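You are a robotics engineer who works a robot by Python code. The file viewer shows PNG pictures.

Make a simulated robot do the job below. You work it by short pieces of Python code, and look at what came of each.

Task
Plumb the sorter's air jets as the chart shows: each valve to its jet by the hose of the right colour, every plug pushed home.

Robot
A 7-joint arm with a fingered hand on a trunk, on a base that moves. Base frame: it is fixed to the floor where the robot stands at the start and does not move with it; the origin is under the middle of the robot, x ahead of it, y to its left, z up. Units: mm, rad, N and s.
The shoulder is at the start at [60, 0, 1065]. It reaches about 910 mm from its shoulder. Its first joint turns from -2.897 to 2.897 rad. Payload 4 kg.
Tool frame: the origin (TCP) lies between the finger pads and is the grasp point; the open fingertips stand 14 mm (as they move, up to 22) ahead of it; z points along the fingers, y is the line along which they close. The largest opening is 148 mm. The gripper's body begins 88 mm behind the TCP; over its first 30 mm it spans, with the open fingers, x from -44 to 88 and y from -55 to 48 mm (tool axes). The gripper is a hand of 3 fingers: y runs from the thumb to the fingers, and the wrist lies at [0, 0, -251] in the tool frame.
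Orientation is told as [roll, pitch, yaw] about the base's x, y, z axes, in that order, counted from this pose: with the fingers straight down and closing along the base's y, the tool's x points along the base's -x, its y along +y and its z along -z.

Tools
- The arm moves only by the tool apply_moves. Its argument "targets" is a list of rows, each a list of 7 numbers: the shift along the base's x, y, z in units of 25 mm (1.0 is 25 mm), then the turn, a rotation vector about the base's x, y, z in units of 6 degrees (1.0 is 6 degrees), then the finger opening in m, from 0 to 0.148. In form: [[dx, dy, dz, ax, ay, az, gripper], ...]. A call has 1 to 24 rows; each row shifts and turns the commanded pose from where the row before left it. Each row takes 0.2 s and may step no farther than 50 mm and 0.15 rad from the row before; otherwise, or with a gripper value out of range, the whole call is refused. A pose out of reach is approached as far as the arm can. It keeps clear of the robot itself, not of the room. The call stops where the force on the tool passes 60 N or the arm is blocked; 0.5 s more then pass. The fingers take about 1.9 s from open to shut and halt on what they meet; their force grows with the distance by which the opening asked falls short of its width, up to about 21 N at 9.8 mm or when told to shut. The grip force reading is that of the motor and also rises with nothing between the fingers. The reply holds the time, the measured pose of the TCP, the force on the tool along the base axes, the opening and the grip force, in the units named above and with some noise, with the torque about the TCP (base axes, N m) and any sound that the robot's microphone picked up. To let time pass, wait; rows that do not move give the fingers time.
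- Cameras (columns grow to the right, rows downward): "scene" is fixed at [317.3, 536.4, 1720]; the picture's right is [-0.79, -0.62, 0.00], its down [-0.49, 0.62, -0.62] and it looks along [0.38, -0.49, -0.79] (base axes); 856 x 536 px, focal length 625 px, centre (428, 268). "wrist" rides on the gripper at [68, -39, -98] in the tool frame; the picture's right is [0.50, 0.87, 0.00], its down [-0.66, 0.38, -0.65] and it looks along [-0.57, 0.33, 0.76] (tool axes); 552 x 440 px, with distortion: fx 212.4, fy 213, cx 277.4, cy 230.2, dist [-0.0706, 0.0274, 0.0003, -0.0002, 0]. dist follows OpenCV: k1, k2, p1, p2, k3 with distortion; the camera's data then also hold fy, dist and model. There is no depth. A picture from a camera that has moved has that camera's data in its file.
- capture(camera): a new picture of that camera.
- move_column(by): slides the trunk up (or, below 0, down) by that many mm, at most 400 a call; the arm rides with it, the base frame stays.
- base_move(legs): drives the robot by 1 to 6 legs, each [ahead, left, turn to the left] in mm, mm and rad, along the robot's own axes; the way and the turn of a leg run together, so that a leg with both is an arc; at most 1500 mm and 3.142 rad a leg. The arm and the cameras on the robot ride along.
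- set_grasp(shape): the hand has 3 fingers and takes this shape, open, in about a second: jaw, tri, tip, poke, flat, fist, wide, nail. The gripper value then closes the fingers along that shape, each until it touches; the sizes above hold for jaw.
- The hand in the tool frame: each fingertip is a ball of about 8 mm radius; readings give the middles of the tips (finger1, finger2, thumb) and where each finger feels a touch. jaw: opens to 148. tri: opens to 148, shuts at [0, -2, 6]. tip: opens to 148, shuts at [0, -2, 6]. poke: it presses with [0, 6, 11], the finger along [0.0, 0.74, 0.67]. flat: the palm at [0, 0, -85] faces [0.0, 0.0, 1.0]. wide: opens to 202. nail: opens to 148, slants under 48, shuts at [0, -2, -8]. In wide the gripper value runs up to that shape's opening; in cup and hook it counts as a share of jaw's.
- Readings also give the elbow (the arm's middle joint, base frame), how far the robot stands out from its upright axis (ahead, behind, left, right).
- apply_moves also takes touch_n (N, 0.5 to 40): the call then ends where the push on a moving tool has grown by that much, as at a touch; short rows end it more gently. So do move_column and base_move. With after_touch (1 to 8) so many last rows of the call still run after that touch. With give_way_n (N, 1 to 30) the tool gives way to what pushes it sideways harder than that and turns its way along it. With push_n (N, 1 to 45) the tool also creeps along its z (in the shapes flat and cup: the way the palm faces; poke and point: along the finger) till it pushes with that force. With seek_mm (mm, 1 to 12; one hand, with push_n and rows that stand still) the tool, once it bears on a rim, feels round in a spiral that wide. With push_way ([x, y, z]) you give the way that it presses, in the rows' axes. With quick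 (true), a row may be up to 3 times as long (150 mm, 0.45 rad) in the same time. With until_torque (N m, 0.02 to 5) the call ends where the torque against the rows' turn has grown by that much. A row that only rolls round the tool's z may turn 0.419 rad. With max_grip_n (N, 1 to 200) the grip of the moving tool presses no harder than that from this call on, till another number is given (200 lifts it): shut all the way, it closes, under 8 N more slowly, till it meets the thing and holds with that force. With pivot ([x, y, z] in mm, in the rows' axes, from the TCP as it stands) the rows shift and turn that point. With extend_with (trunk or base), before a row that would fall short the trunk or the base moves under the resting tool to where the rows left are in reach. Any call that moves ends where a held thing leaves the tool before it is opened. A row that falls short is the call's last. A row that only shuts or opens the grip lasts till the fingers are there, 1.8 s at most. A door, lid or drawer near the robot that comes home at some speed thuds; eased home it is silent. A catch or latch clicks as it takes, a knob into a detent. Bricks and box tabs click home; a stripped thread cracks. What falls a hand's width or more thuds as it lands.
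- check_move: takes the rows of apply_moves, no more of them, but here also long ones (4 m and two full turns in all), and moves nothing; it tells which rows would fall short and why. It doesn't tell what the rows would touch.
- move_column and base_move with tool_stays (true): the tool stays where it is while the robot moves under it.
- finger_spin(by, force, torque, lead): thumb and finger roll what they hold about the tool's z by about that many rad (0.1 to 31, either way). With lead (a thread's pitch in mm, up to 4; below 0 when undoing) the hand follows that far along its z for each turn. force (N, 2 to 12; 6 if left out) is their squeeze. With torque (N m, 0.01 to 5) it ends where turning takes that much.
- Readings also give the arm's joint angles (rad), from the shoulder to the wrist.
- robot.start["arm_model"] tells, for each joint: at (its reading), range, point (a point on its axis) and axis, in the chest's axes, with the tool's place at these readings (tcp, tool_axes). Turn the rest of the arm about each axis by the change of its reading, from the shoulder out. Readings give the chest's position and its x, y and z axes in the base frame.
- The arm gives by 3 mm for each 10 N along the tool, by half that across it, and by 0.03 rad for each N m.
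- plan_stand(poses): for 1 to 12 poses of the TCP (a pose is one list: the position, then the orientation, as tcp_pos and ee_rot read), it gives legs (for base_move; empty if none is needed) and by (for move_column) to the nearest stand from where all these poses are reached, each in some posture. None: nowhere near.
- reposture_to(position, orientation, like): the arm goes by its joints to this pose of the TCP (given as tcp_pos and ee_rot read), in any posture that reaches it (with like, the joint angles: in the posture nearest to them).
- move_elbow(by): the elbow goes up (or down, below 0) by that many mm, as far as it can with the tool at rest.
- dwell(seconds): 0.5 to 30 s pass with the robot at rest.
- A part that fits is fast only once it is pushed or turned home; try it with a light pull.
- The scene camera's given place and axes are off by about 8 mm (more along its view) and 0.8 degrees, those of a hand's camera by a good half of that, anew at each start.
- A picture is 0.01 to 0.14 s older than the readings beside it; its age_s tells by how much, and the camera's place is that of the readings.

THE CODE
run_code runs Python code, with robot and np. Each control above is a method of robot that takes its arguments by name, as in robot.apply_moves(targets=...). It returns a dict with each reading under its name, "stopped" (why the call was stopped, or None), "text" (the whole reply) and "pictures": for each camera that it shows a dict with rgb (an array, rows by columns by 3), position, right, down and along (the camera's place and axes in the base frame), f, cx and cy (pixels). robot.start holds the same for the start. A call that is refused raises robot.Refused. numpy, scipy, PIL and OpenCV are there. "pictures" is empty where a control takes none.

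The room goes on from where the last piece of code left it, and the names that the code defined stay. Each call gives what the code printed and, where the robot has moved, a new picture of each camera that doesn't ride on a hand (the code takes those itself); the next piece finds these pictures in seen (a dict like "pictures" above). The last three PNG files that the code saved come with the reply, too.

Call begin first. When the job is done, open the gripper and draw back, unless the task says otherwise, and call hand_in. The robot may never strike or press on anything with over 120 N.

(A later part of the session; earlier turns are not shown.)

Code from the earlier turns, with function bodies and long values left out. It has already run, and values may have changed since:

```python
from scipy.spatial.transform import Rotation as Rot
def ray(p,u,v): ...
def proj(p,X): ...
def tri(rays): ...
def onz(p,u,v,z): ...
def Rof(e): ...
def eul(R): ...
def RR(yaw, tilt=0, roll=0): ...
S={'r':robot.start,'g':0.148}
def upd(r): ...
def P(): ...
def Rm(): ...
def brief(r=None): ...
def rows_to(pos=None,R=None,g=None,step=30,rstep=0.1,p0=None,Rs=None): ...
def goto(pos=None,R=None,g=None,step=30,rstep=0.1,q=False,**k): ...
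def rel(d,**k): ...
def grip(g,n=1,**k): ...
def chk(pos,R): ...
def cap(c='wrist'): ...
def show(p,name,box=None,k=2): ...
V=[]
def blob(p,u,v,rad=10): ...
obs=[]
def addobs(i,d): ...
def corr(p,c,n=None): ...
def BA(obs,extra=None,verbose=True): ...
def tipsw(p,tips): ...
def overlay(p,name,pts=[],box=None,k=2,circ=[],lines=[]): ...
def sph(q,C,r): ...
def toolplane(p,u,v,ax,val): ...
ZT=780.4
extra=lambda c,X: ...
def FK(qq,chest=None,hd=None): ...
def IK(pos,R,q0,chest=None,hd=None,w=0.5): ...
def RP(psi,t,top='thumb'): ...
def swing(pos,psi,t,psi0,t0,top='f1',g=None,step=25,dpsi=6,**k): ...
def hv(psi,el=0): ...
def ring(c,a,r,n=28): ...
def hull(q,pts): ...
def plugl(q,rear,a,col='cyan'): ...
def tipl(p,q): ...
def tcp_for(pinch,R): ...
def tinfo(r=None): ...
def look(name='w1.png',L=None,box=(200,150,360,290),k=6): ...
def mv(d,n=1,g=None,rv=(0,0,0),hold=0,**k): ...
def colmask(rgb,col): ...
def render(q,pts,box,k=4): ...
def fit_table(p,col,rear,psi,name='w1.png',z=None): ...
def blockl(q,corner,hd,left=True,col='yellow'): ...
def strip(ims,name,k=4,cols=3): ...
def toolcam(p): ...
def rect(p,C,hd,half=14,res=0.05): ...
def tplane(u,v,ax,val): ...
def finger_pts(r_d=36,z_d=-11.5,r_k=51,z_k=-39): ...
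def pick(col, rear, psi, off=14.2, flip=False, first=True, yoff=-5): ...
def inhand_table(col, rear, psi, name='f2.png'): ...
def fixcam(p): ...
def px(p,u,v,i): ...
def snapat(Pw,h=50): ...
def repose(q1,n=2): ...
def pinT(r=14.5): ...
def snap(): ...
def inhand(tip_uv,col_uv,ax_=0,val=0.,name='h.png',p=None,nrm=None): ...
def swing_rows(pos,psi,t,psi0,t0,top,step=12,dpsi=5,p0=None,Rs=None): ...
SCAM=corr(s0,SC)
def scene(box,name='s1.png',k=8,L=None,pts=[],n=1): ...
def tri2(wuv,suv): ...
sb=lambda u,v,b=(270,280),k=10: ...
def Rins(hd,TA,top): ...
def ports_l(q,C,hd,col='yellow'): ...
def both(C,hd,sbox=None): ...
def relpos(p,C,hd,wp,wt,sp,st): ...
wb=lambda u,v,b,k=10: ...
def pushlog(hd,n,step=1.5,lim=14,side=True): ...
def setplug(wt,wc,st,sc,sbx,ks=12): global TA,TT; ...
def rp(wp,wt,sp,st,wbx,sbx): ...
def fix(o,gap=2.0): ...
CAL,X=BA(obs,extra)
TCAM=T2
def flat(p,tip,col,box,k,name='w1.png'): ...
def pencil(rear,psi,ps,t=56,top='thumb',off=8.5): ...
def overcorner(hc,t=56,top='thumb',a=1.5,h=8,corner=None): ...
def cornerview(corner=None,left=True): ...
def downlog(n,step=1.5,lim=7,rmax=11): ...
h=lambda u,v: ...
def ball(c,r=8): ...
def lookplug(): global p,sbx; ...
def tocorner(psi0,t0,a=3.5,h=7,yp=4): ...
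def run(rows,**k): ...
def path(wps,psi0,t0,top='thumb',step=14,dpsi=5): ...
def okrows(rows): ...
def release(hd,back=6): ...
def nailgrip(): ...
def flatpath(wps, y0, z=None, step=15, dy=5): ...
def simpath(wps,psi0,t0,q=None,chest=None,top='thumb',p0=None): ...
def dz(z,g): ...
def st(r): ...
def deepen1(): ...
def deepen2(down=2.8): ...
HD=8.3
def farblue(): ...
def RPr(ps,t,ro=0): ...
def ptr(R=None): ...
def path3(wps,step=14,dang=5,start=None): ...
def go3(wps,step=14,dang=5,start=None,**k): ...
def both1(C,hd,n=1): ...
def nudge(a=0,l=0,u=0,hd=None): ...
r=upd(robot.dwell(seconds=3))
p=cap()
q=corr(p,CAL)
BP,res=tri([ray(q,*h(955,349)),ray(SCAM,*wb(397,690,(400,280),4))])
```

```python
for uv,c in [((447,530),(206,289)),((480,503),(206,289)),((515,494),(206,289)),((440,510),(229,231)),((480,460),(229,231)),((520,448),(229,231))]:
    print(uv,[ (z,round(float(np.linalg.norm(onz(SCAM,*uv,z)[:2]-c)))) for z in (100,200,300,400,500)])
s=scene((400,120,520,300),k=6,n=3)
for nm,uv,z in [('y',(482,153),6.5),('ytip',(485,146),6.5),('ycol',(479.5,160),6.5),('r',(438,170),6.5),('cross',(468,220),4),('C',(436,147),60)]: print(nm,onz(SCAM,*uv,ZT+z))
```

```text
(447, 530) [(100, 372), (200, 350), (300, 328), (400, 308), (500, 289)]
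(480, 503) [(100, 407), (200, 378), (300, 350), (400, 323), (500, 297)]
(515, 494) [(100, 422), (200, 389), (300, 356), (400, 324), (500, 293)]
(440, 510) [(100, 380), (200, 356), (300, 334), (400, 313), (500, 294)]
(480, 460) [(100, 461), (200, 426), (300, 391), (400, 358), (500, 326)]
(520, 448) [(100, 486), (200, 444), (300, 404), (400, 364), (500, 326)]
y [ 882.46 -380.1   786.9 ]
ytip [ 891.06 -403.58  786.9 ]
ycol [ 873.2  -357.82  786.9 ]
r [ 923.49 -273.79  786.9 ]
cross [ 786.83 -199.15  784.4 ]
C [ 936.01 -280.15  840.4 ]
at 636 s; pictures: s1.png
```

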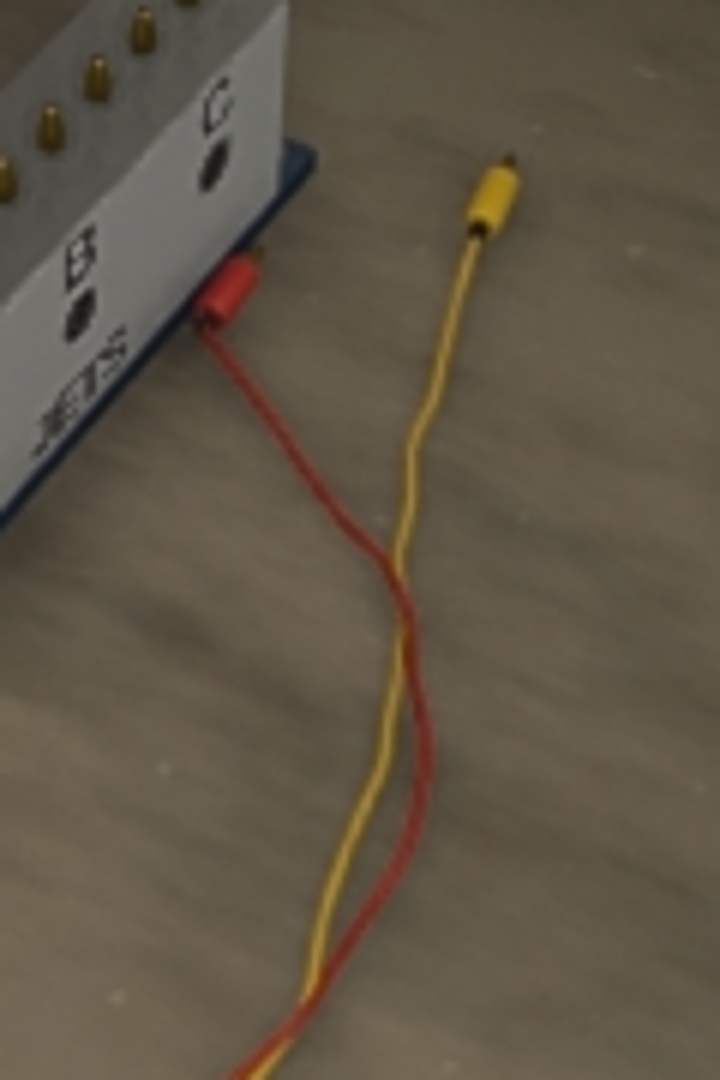

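```python
def base_to(x,y,**k):
    bx,by,bh=S['r']['robot x, y, heading']; d=np.array([x-bx,y-by]); c,s=np.cos(bh),np.sin(bh)
    r=upd(robot.base_move(legs=[[float(c*d[0]+s*d[1]),float(-s*d[0]+c*d[1]),float(-bh)]],**k)); brief(r); print(r['robot x, y, heading'],r['joint angles']); return r
base_to(0,0); base_to(195,-160)
print(ptr())
p=cap(); overlay(p,'w1.png',k=2)
```

```text
t 641.0 pos [578.1, -149.5, 959.9] rot [-59.9  -0.1  99.6] F [0.5, -0.4, -0.3] T [0.01, 0.01, -0.01] open 33.2 gf 0.1 stop None
[6.0, 3.0, -0.001] [0.14, 0.473, -0.482, 2.229, 2.091, 0.901, 0.62]
t 643.5 pos [769.3, -314.4, 959.5] rot [-59.9  -0.1  99.8] F [0.7, -1.3, 0.1] T [0.01, 0.01, 0.02] open 33.2 gf 0.0 stop None
[195.7, -163.3, 0.002] [0.14, 0.473, -0.482, 2.229, 2.091, 0.901, 0.62]
(np.float64(9.818294624877877), np.float64(59.93145171320624), np.float64(0.13241052018701777))
at 644 s; pictures: scene, w1.png
```

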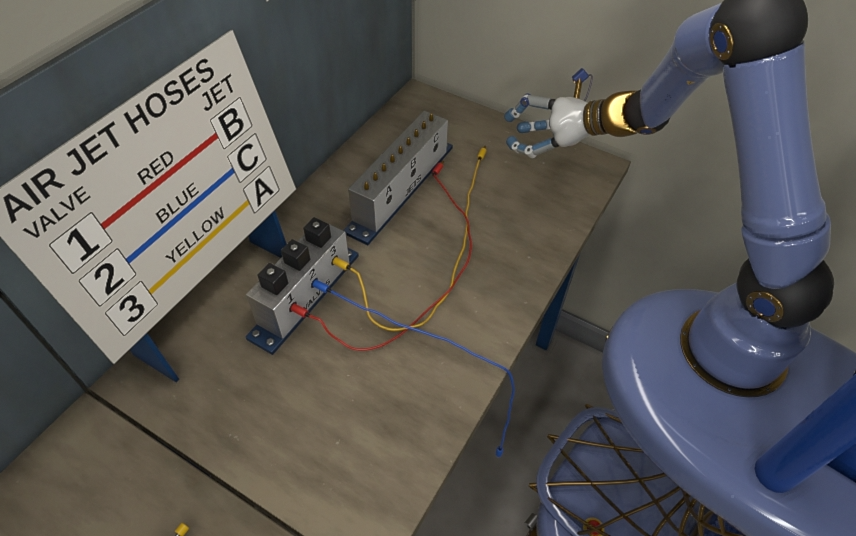

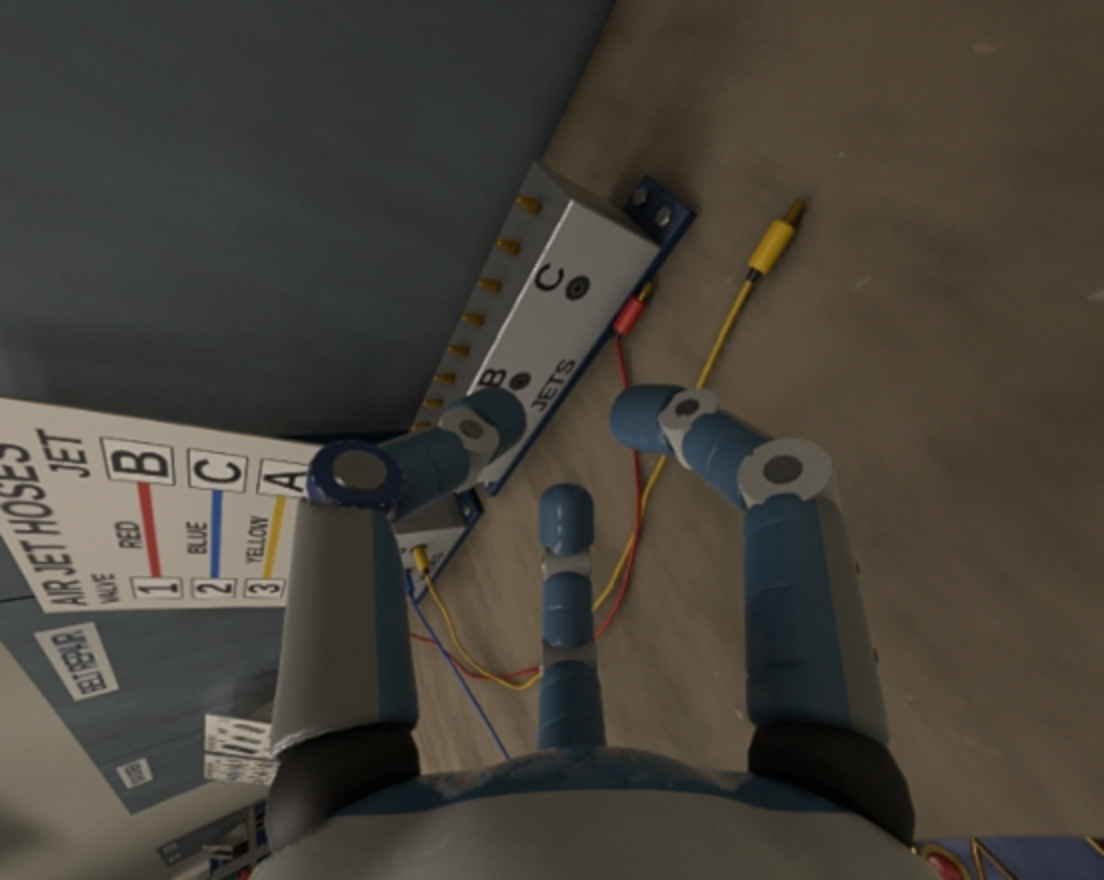

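```python
V.append(p); addobs(14,dict(C=(577,287),B=(519,381)))
go3([((835,-225,900),5,50,0)],step=20)
p=cap(); V.append(p); show(p,'w2.png')
go3([((825,-220,900),5,0,0)],step=20,dang=6)
r=upd(robot.set_grasp(shape='nail')); S['g']=0.148; grip(0.03)
go3([((838,-222,830),5,0,0)],step=15,start=(5,0,0),touch_n=3)
p=cap(); overlay(p,'w1.png',k=2)
```

```text
14 C 0.1 0.3 [ 9.86 14.19]
14 B 0.3 -0.1 [ 7.51 11.63]
every row is in reach
t 650.0 pos [836.7, -223.4, 901.4] rot [-49.9  -0.2  94.9] F [-0.8, -0.4, 0.6] T [-0.04, -0.01, 0.03] open 33.2 gf 0.1 stop None
    ["joints allow a turn about the tool's z of: [2.967, -5.061]"]
[-0.108, 0.6, -0.37, 2.072, 2.379, 0.524, 0.672] [473.2, -150.4, 1321.6] [ 5.1 49.9  0.2]
every row is in reach
t 653.9 pos [824.0, -221.1, 899.2] rot [ 0.1 -0.1 95. ] F [-0.3, 0.6, 0.6] T [-0.02, 0.02, 0.01] open 33.2 gf 0.1 stop None
    ["joints allow a turn about the tool's z of: [0.524, -6.283]"]
[-0.265, 0.918, -0.682, 1.237, 0.574, 1.178, 2.62] [534.9, -108.7, 1247.3] [121.6   0.1 116.6]
t 658.2 pos [824.0, -221.1, 899.1] rot [-0.2 -0.2 95. ] F [0.0, -0.5, -1.3] T [0.03, 0.01, 0.0] open 30.2 gf 0.0 stop None
    ['mean force: [0.18, -0.02, 0.11]', "joints allow a turn about the tool's z of: [0.524, -6.283]"]
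every row is in reach
t 662.3 pos [838.3, -222.1, 830.0] rot [ 0.1  0.5 95. ] F [0.6, 0.7, 1.0] T [-0.01, -0.04, 0.0] open 29.7 gf 0.0 stop None
    ["joints allow a turn about the tool's z of: [0.524, -6.283]"]
[-0.234, 1.054, -0.637, 1.192, 0.614, 1.084, 2.618] [557.8, -111.9, 1206.9] [ -97.5    0.5 -102.5]
at 663 s; pictures: scene, w2.png, w1.png
```

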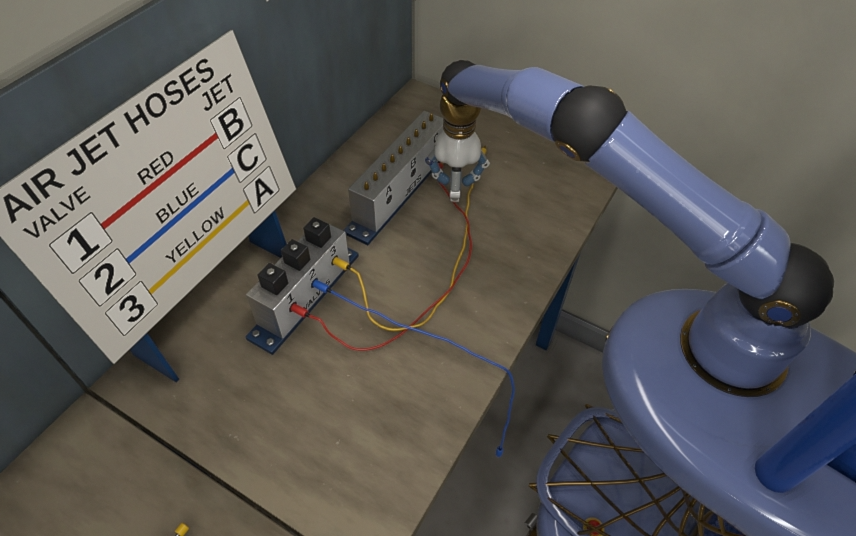

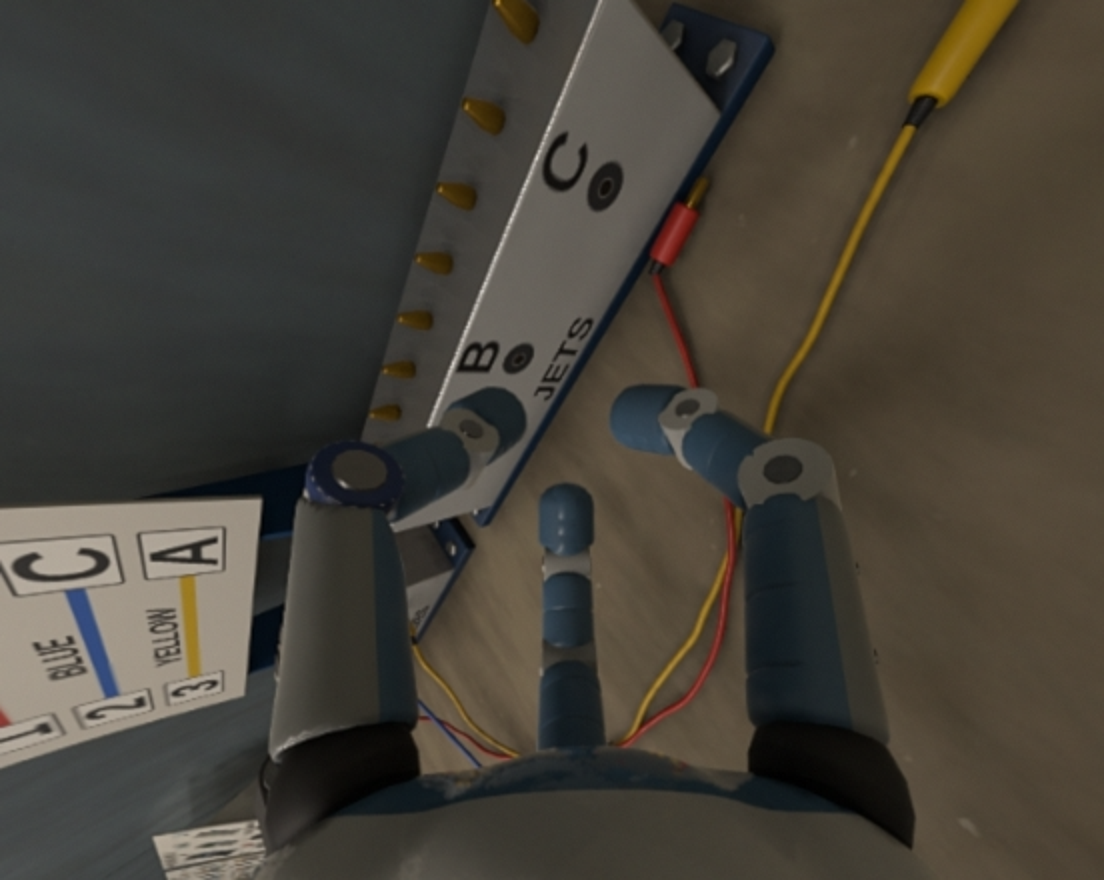

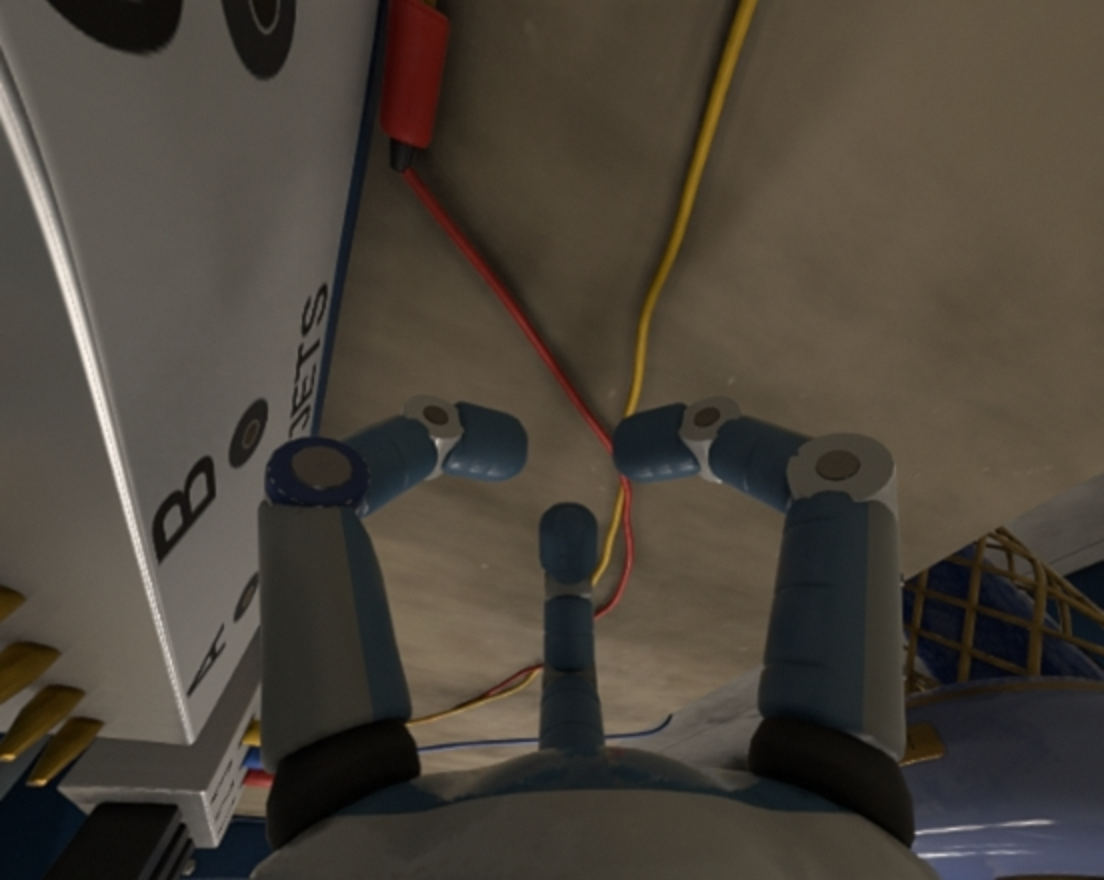

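```python
addobs(15,dict(C=(605,187),B=(518,358)))
CAL,X=BA(obs,extra)
tc=[toolcam(v) for v in V]
for k in('position','right','down','along'): TCAM[k]=np.mean([t[k] for t in tc],0)
q=corr(p,CAL)
H=[onz(q,*h(*uv),ZT+2.5) for uv in [(408,176),(480,262),(540,345),(575,400),(608,445)]]; print(np.round(H,1))
print('yellow',[onz(q,*h(*uv),ZT+2.5)[:2].round() for uv in [(720,80),(665,275),(643,335),(633,405)]])
print('JH',np.degrees(np.arctan2(*(X['A']-X['C'])[[1,0]]))-90)
```

```text
15 C -0.1 -0.5 [15.12 26.34]
15 B 0.0 0.1 [11.11 18.44]
cal [ 7.1  -8.12 -3.18] [-0.01  0.03  0.4 ] sd [0.66 0.67 0.91] [0.12 0.12 0.11] rms 0.411407556716152
A [ 911.76 -100.2   841.14] [0.67 0.67 0.98]
B [ 924.47 -188.91  841.41] [0.78 0.74 1.09]
C [ 936.18 -278.68  842.56] [1.78 1.   2.  ]
bt [552.03 269.99 786.89] [1.12 1.23 0.69]
jp [906.6  -51.29 878.9 ] [0.84 0.71 1.  ]
rt [673.21 399.09 786.9 ] [0.87 1.16 0.68]
tm [892.74  40.92 880.05] [1.19 0.88 1.02]
tp [864.82 235.99 878.9 ] [0.81 0.55 0.86]
v1 [869.11 196.39 840.69] [0.59 0.47 0.8 ]
v2 [877.52 136.97 840.85] [0.61 0.48 0.8 ]
v3 [886.28  77.8  840.75] [0.64 0.51 0.89]
yt [634.85 298.29 787.12] [0.83 0.91 0.68]
[[ 920.3 -254.6  782.9]
 [ 890.5 -244.8  782.9]
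 [ 857.7 -231.2  782.9]
 [ 832.5 -219.1  782.9]
 [ 806.4 -208.5  782.9]]
yellow [array([ 860., -323.]), array([ 837., -277.]), array([ 828., -256.]), array([ 811., -231.])]
JH 7.793794235491845
at 663 s; pictures: none, as the robot has not moved
```

```python
X['C'][2]=841.5; JH=7.8
tg=np.array([848,-226.5,0])-4.5*hv(245); tg[2]=ZT+9
goto(tg,RR(95),g=0.026,step=8,touch_n=3)
p=cap(); overlay(p,'w1.png',k=6,box=(200,140,360,310))
nailgrip()
```

```text
t 668.1 pos [846.9, -222.1, 789.0] rot [ 0.1 -0.2 95.1] F [-0.5, 0.3, 0.5] T [0.01, 0.0, 0.01] open 25.0 gf 0.0 stop None
    ["joints allow a turn about the tool's z of: [0.524, -6.283]"]
t 672.3 pos [848.7, -223.5, 780.6] rot [ 0.  -0.2 95.1] F [-0.6, -0.6, 0.1] T [-0.04, 0.01, -0.02] open 26.8 gf 0.1 stop stopped in row 8: the force on the tool changed by as much as was asked; the commanded pose now lies on the row's line, as far along as the tool got
    ['touch: [[16.9, 8.5, 0.8], -, -]', "joints allow a turn about the tool's z of: [0.524, -6.283]", "stopped in row 8: the force on the tool changed by as much as was asked; the commanded pose now lies on the row's line, as far along as the tool got"]
tips [[18.2, 11.4, -8.5], [-18.5, 10.9, -8.5], [-0.1, -21.1, -8.5]] touch [[16.9, 8.5, 0.8], None, None] meanF None
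t 674.6 pos [849.1, -223.4, 780.1] rot [-0.2  0.  95. ] F [0.6, -1.8, 6.2] T [-0.03, 0.01, 0.01] open 0.1 gf 4.4 stop None
    ['mean force: [-0.29, -0.19, 3.52]', 'touch: [[5.0, 1.9, 1.1], -, [1.1, -4.1, 1.6]]', "joints allow a turn about the tool's z of: [0.524, -6.283]"]
tips [[6.1, 5.3, -5.8], [-8.7, 5.4, -6.3], [0.4, -7.8, -5.8]] touch [[5.0, 1.9, 1.1], None, [1.1, -4.1, 1.6]] meanF [-0.29, -0.19, 3.52]
t 677.1 pos [849.5, -221.2, 789.0] rot [-0.1 -0.1 95. ] F [0.4, 0.0, -0.2] T [0.01, 0.04, 0.01] open 0.1 gf 4.7 stop None
    ["joints allow a turn about the tool's z of: [0.524, -6.283]"]
tips [[7.2, 4.8, -7.1], [-7.5, 4.7, -7.1], [-0.4, -7.9, -6.9]] touch None meanF None
at 678 s; pictures: scene, w1.png, w2.png
```

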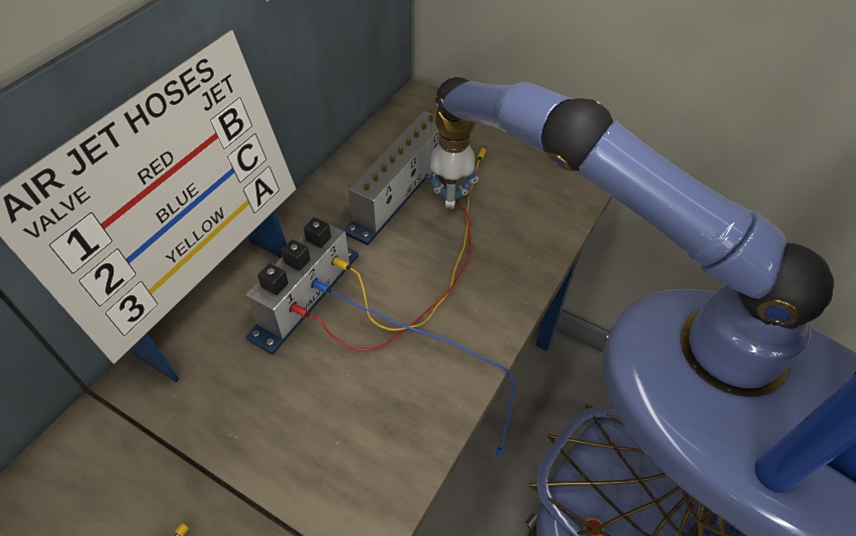

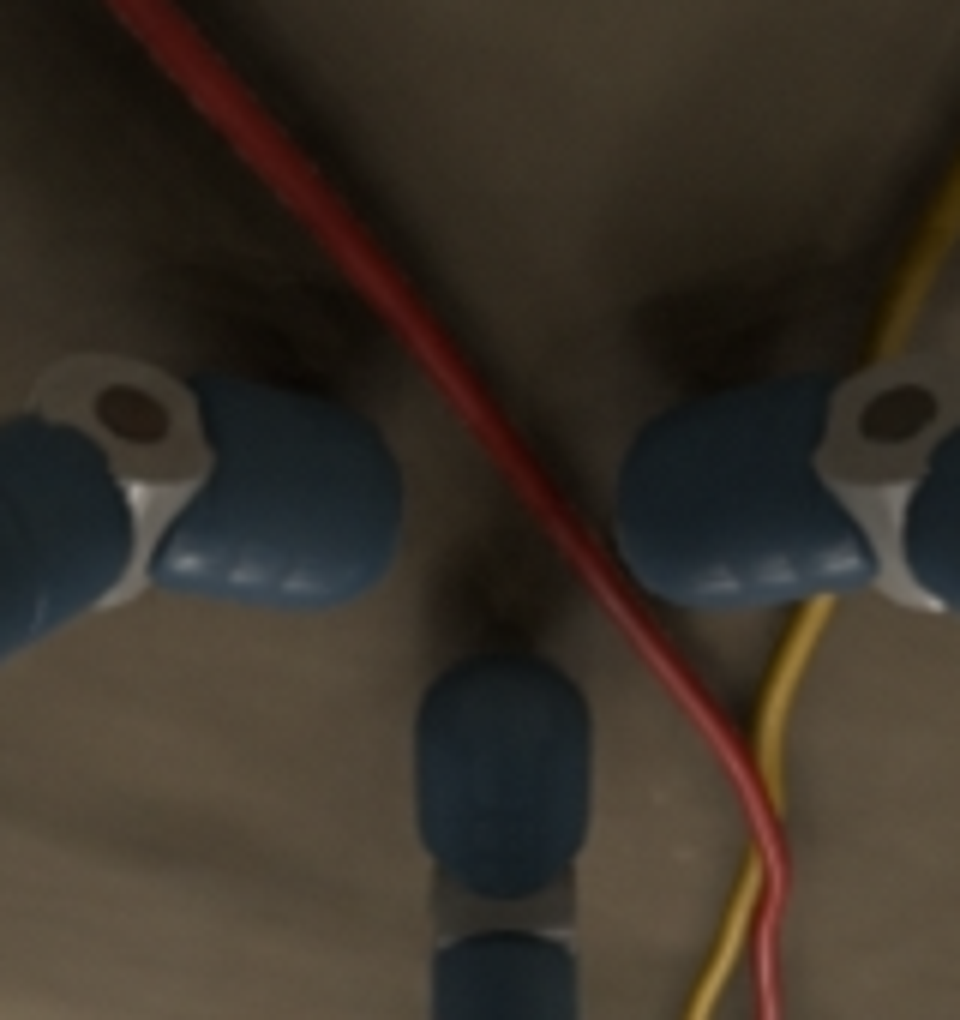

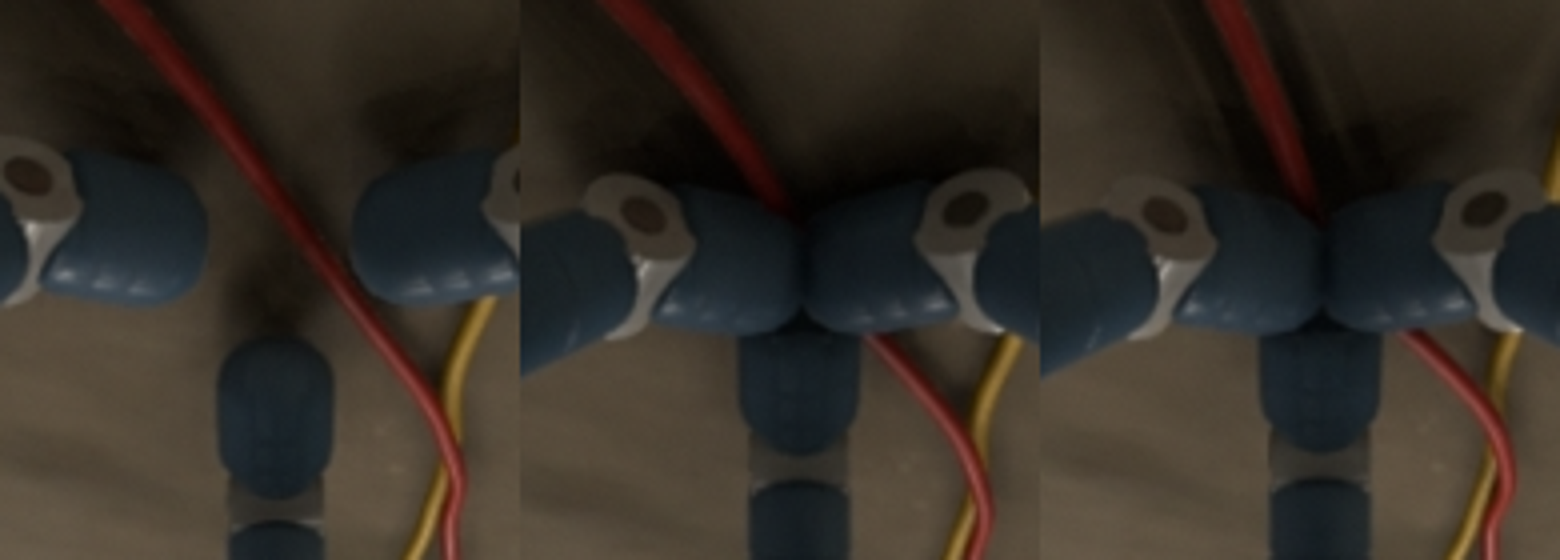

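```python
mv(40*hv(140),6,hold=1)
p=cap(); overlay(p,'w1.png',k=2); scene((400,120,520,300),k=5)
```

```text
t 682.4 pos [818.3, -195.9, 789.4] rot [-0.2 -0.1 95. ] F [0.1, -0.7, 0.8] T [-0.01, -0.01, 0.02] open 0.1 gf 5.1 stop None
    ["joints allow a turn about the tool's z of: [0.524, -6.283]"]
tips [[7.2, 4.8, -7.1], [-7.5, 4.7, -7.1], [-0.4, -7.9, -6.9]] touch None meanF None
at 684 s; pictures: scene, w1.png, s1.png
```

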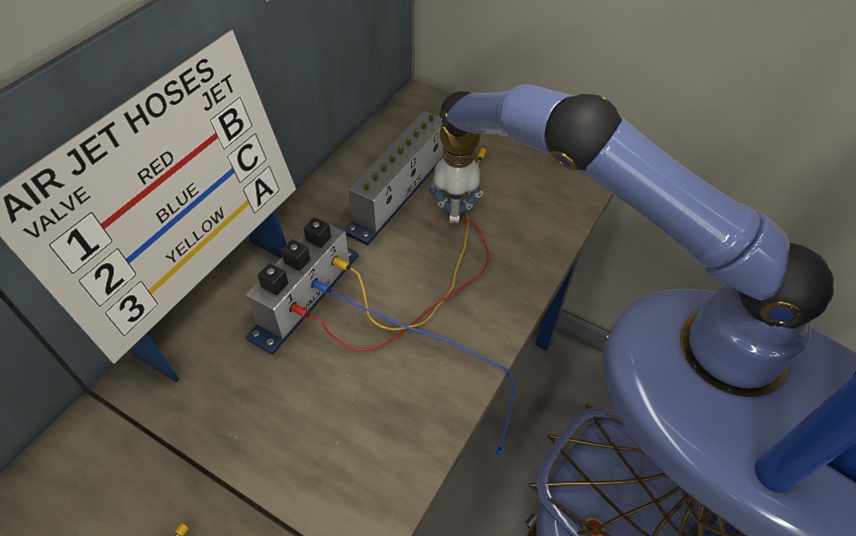

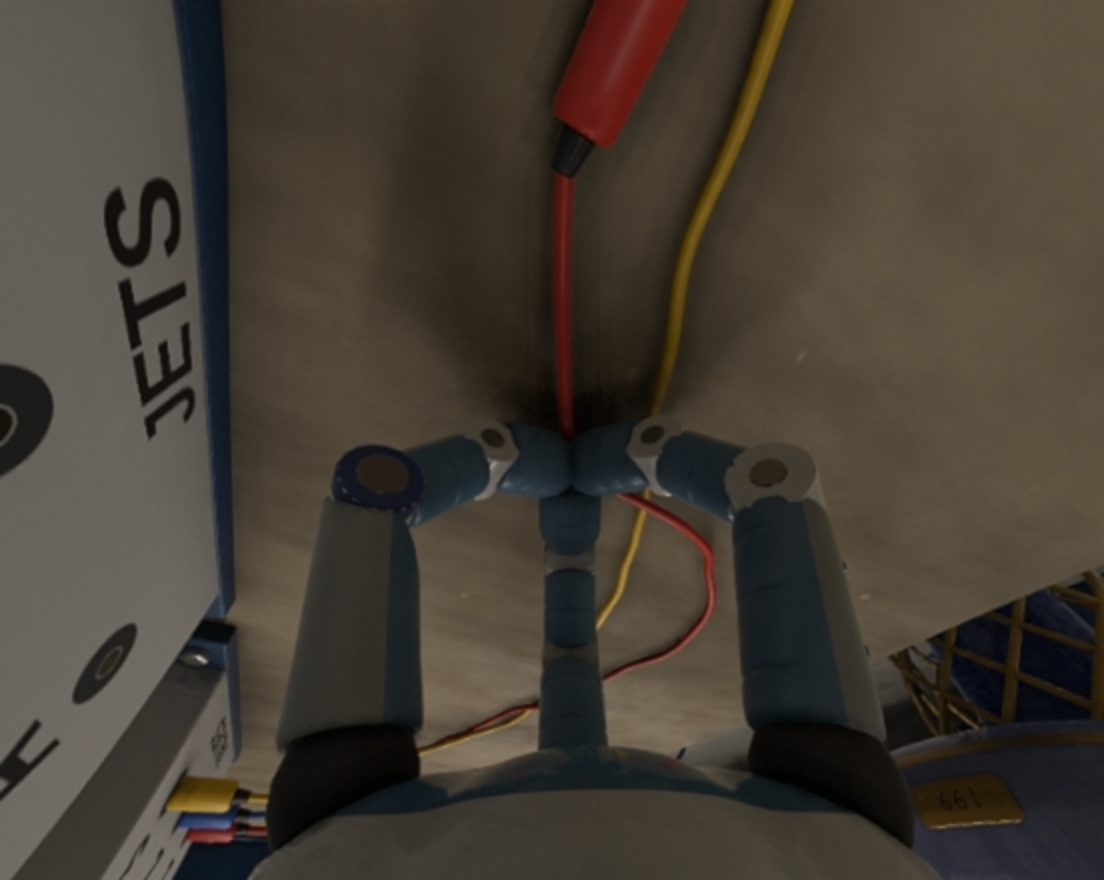

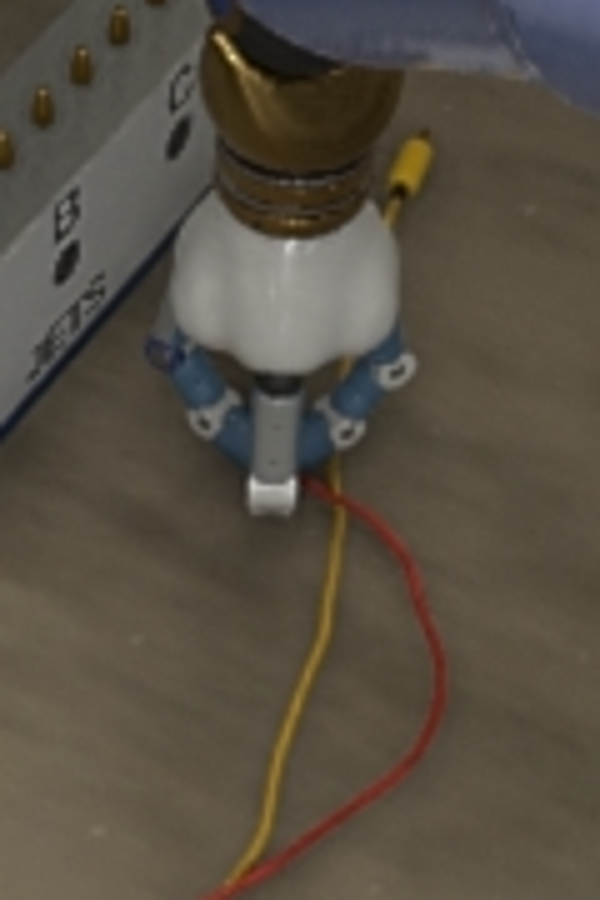

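```python
mv([8,72,0],10,hold=1)
mv([0,0,-8],5,touch_n=2.5)
grip(0.016,2); grip(0.028,2); mv([0,0,45],4)
p=cap(); overlay(p,'w1.png',k=2); scene((400,120,520,300),k=5)
```

```text
t 689.4 pos [825.2, -126.2, 789.5] rot [-0.1  0.  95. ] F [0.2, -0.1, 0.3] T [-0.01, 0.01, -0.02] open 0.1 gf 5.3 stop None
    ["joints allow a turn about the tool's z of: [0.349, -6.283]"]
tips [[7.2, 4.8, -7.1], [-7.5, 4.7, -7.1], [0.0, -7.4, -6.9]] touch None meanF None
t 691.0 pos [824.8, -125.3, 781.6] rot [ 0.1 -0.2 94.9] F [0.3, -0.7, 0.4] T [0.01, 0.01, -0.01] open 0.1 gf 5.0 stop None
    ["joints allow a turn about the tool's z of: [0.349, -6.283]"]
tips [[7.2, 4.8, -7.1], [-7.5, 4.7, -7.1], [0.0, -7.4, -6.9]] touch None meanF None
t 692.5 pos [824.8, -125.2, 781.9] rot [ 0.  -0.2 94.9] F [0.1, -0.6, -0.3] T [0.0, 0.04, 0.01] open 16.5 gf 0.1 stop None
    ['mean force: [-0.04, -0.11, 0.0]', "joints allow a turn about the tool's z of: [0.349, -6.283]"]
t 693.7 pos [824.8, -125.2, 781.9] rot [ 0.  -0.2 94.9] F [0.0, 0.2, 0.5] T [-0.02, 0.0, -0.04] open 27.5 gf 0.1 stop None
    ['mean force: [0.04, -0.38, 0.06]', "joints allow a turn about the tool's z of: [0.349, -6.283]"]
t 695.3 pos [826.3, -125.7, 825.9] rot [ 0.  -0.2 94.9] F [-0.2, 0.8, 0.3] T [0.01, 0.01, -0.03] open 27.6 gf 0.2 stop None
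    ["joints allow a turn about the tool's z of: [0.349, -6.283]"]
tips [[18.7, 10.9, -7.4], [-19.3, 11.8, -7.1], [-0.2, -21.8, -7.9]] touch None meanF None
at 697 s; pictures: scene, w1.png, s1.png
```

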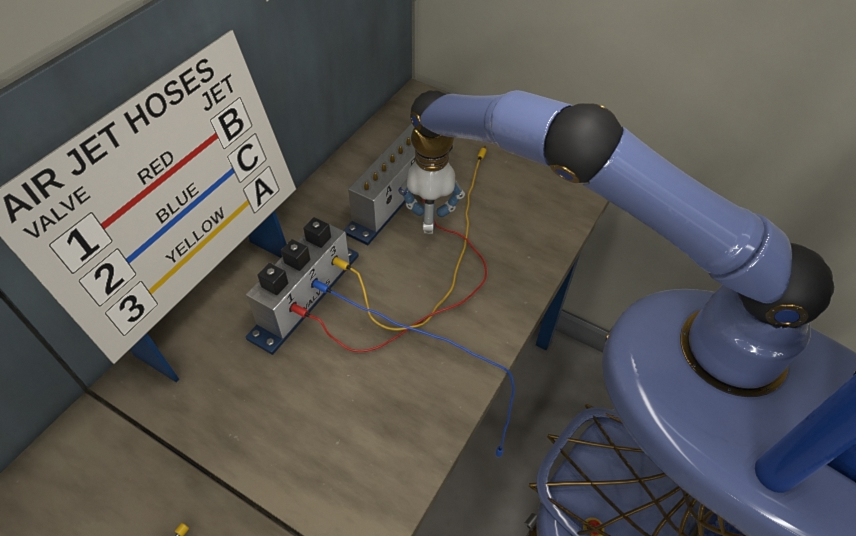

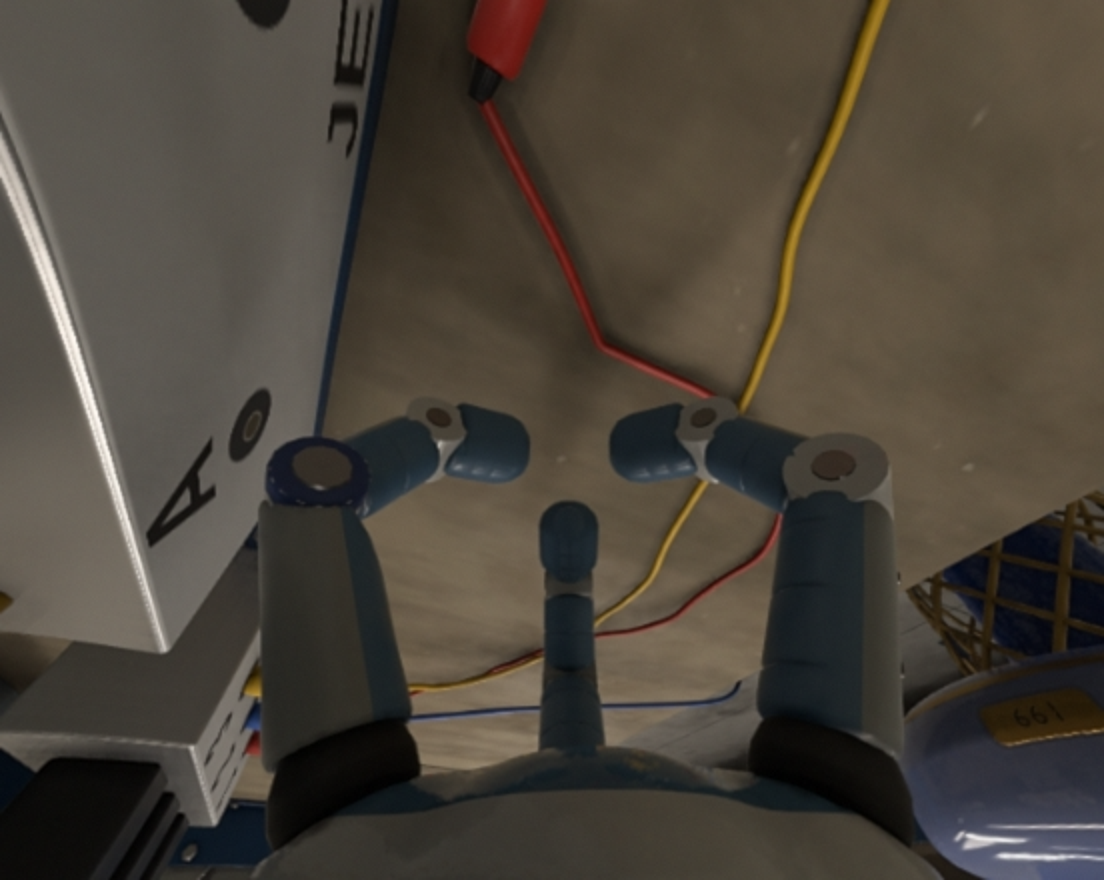

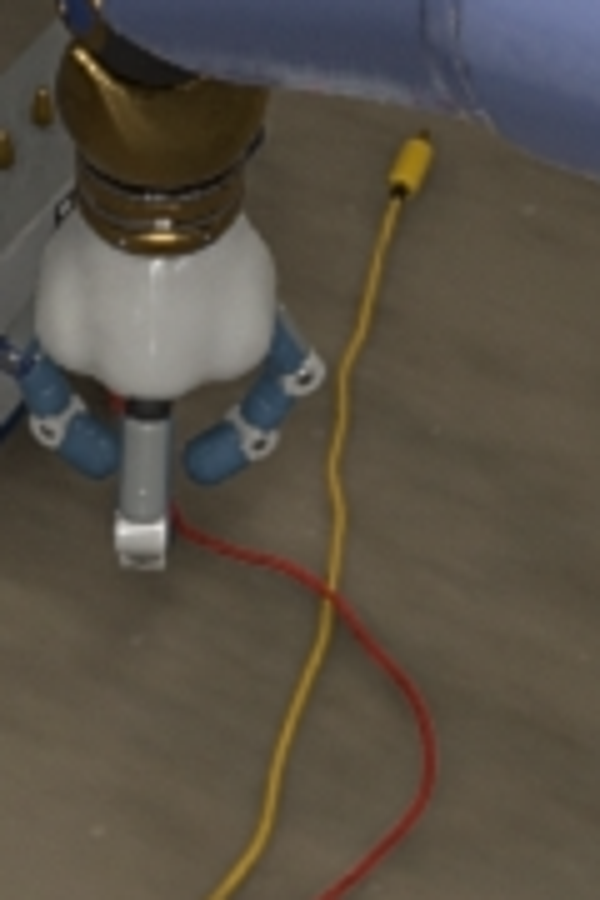

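```python
go3([((805,-200,860),5,0,0)],step=20,start=(5,0,0))
p=cap(); overlay(p,'w1.png',k=2); q=corr(p,CAL)
```

```text
every row is in reach
t 701.8 pos [803.7, -201.1, 861.4] rot [ 0.  -0.2 94.9] F [0.7, -0.1, -0.4] T [0.02, 0.01, 0.02] open 27.6 gf 0.0 stop None
    ["joints allow a turn about the tool's z of: [0.524, -6.283]"]
[-0.318, 0.906, -0.651, 1.389, 0.59, 1.042, 2.609] [526.0, -90.7, 1247.0] [94.9  0.2 90. ]
at 703 s; pictures: scene, w1.png
```

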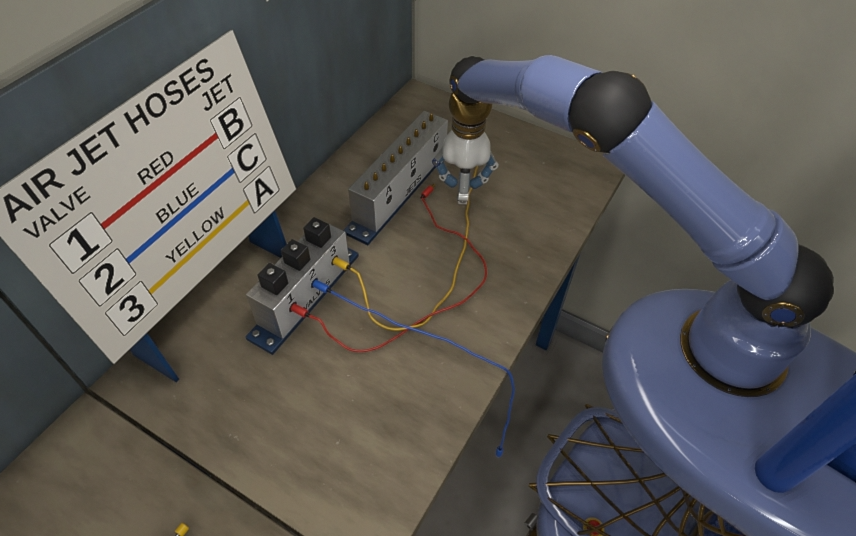

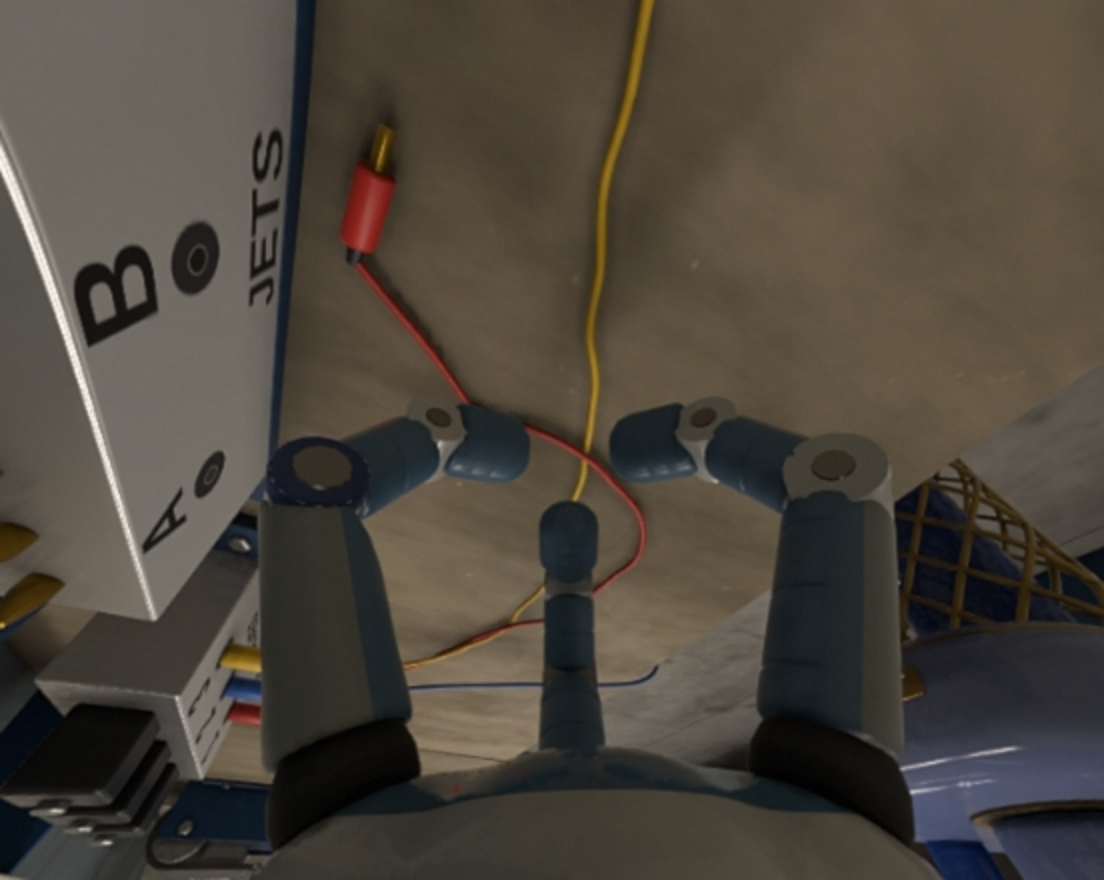

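```python
rear,psi=flat(p,(386,131),(354,261),(0,0,552,440),2,'f1.png')
H=np.array([onz(q,*h(*uv),ZT+2.5) for uv in [(360,268),(420,337),(445,372),(467,401)]]); print(H.round(1))
hp=np.array([np.interp(842,H[::-1,0],H[::-1,i]) for i in range(3)]); hh=np.degrees(np.arctan2(*(H[1]-H[3])[[1,0]])); print(hp,hh)
yw=hh+120; tg=hp-4*hv(yw+150); tg[2]=ZT+9
goto(tg+[0,0,30],RR(yw),g=0.026,step=15); goto(tg,RR(yw),step=8,touch_n=3)
p=cap(); overlay(p,'w1.png',k=6,box=(200,140,360,310))
```

```text
tip [ 903.14 -233.66  786.9 ] col [ 898.72 -186.77  786.9 ] len 47.10132193123671 rear [ 899.33 -193.29  786.9 ] psi -84.61066134933633
[[ 896.4 -183.4  782.9]
 [ 863.8 -169.2  782.9]
 [ 846.8 -159.3  782.9]
 [ 830.6 -150.6  782.9]]
[ 842.   -156.75  782.9 ] -29.217253683117804
t 707.1 pos [844.6, -153.2, 818.0] rot [ 0.2  0.1 91.2] F [0.1, 0.0, -0.3] T [0.0, 0.03, 0.03] open 27.3 gf 0.1 stop None
    ["joints allow a turn about the tool's z of: [0.349, -6.283]"]
t 709.0 pos [843.8, -151.7, 790.2] rot [ 0.   0.2 90.9] F [-0.1, 0.7, 0.0] T [0.0, 0.0, -0.02] open 27.3 gf 0.0 stop None
    ["joints allow a turn about the tool's z of: [0.349, -6.283]"]
at 710 s; pictures: scene, f1.png, w1.png
```

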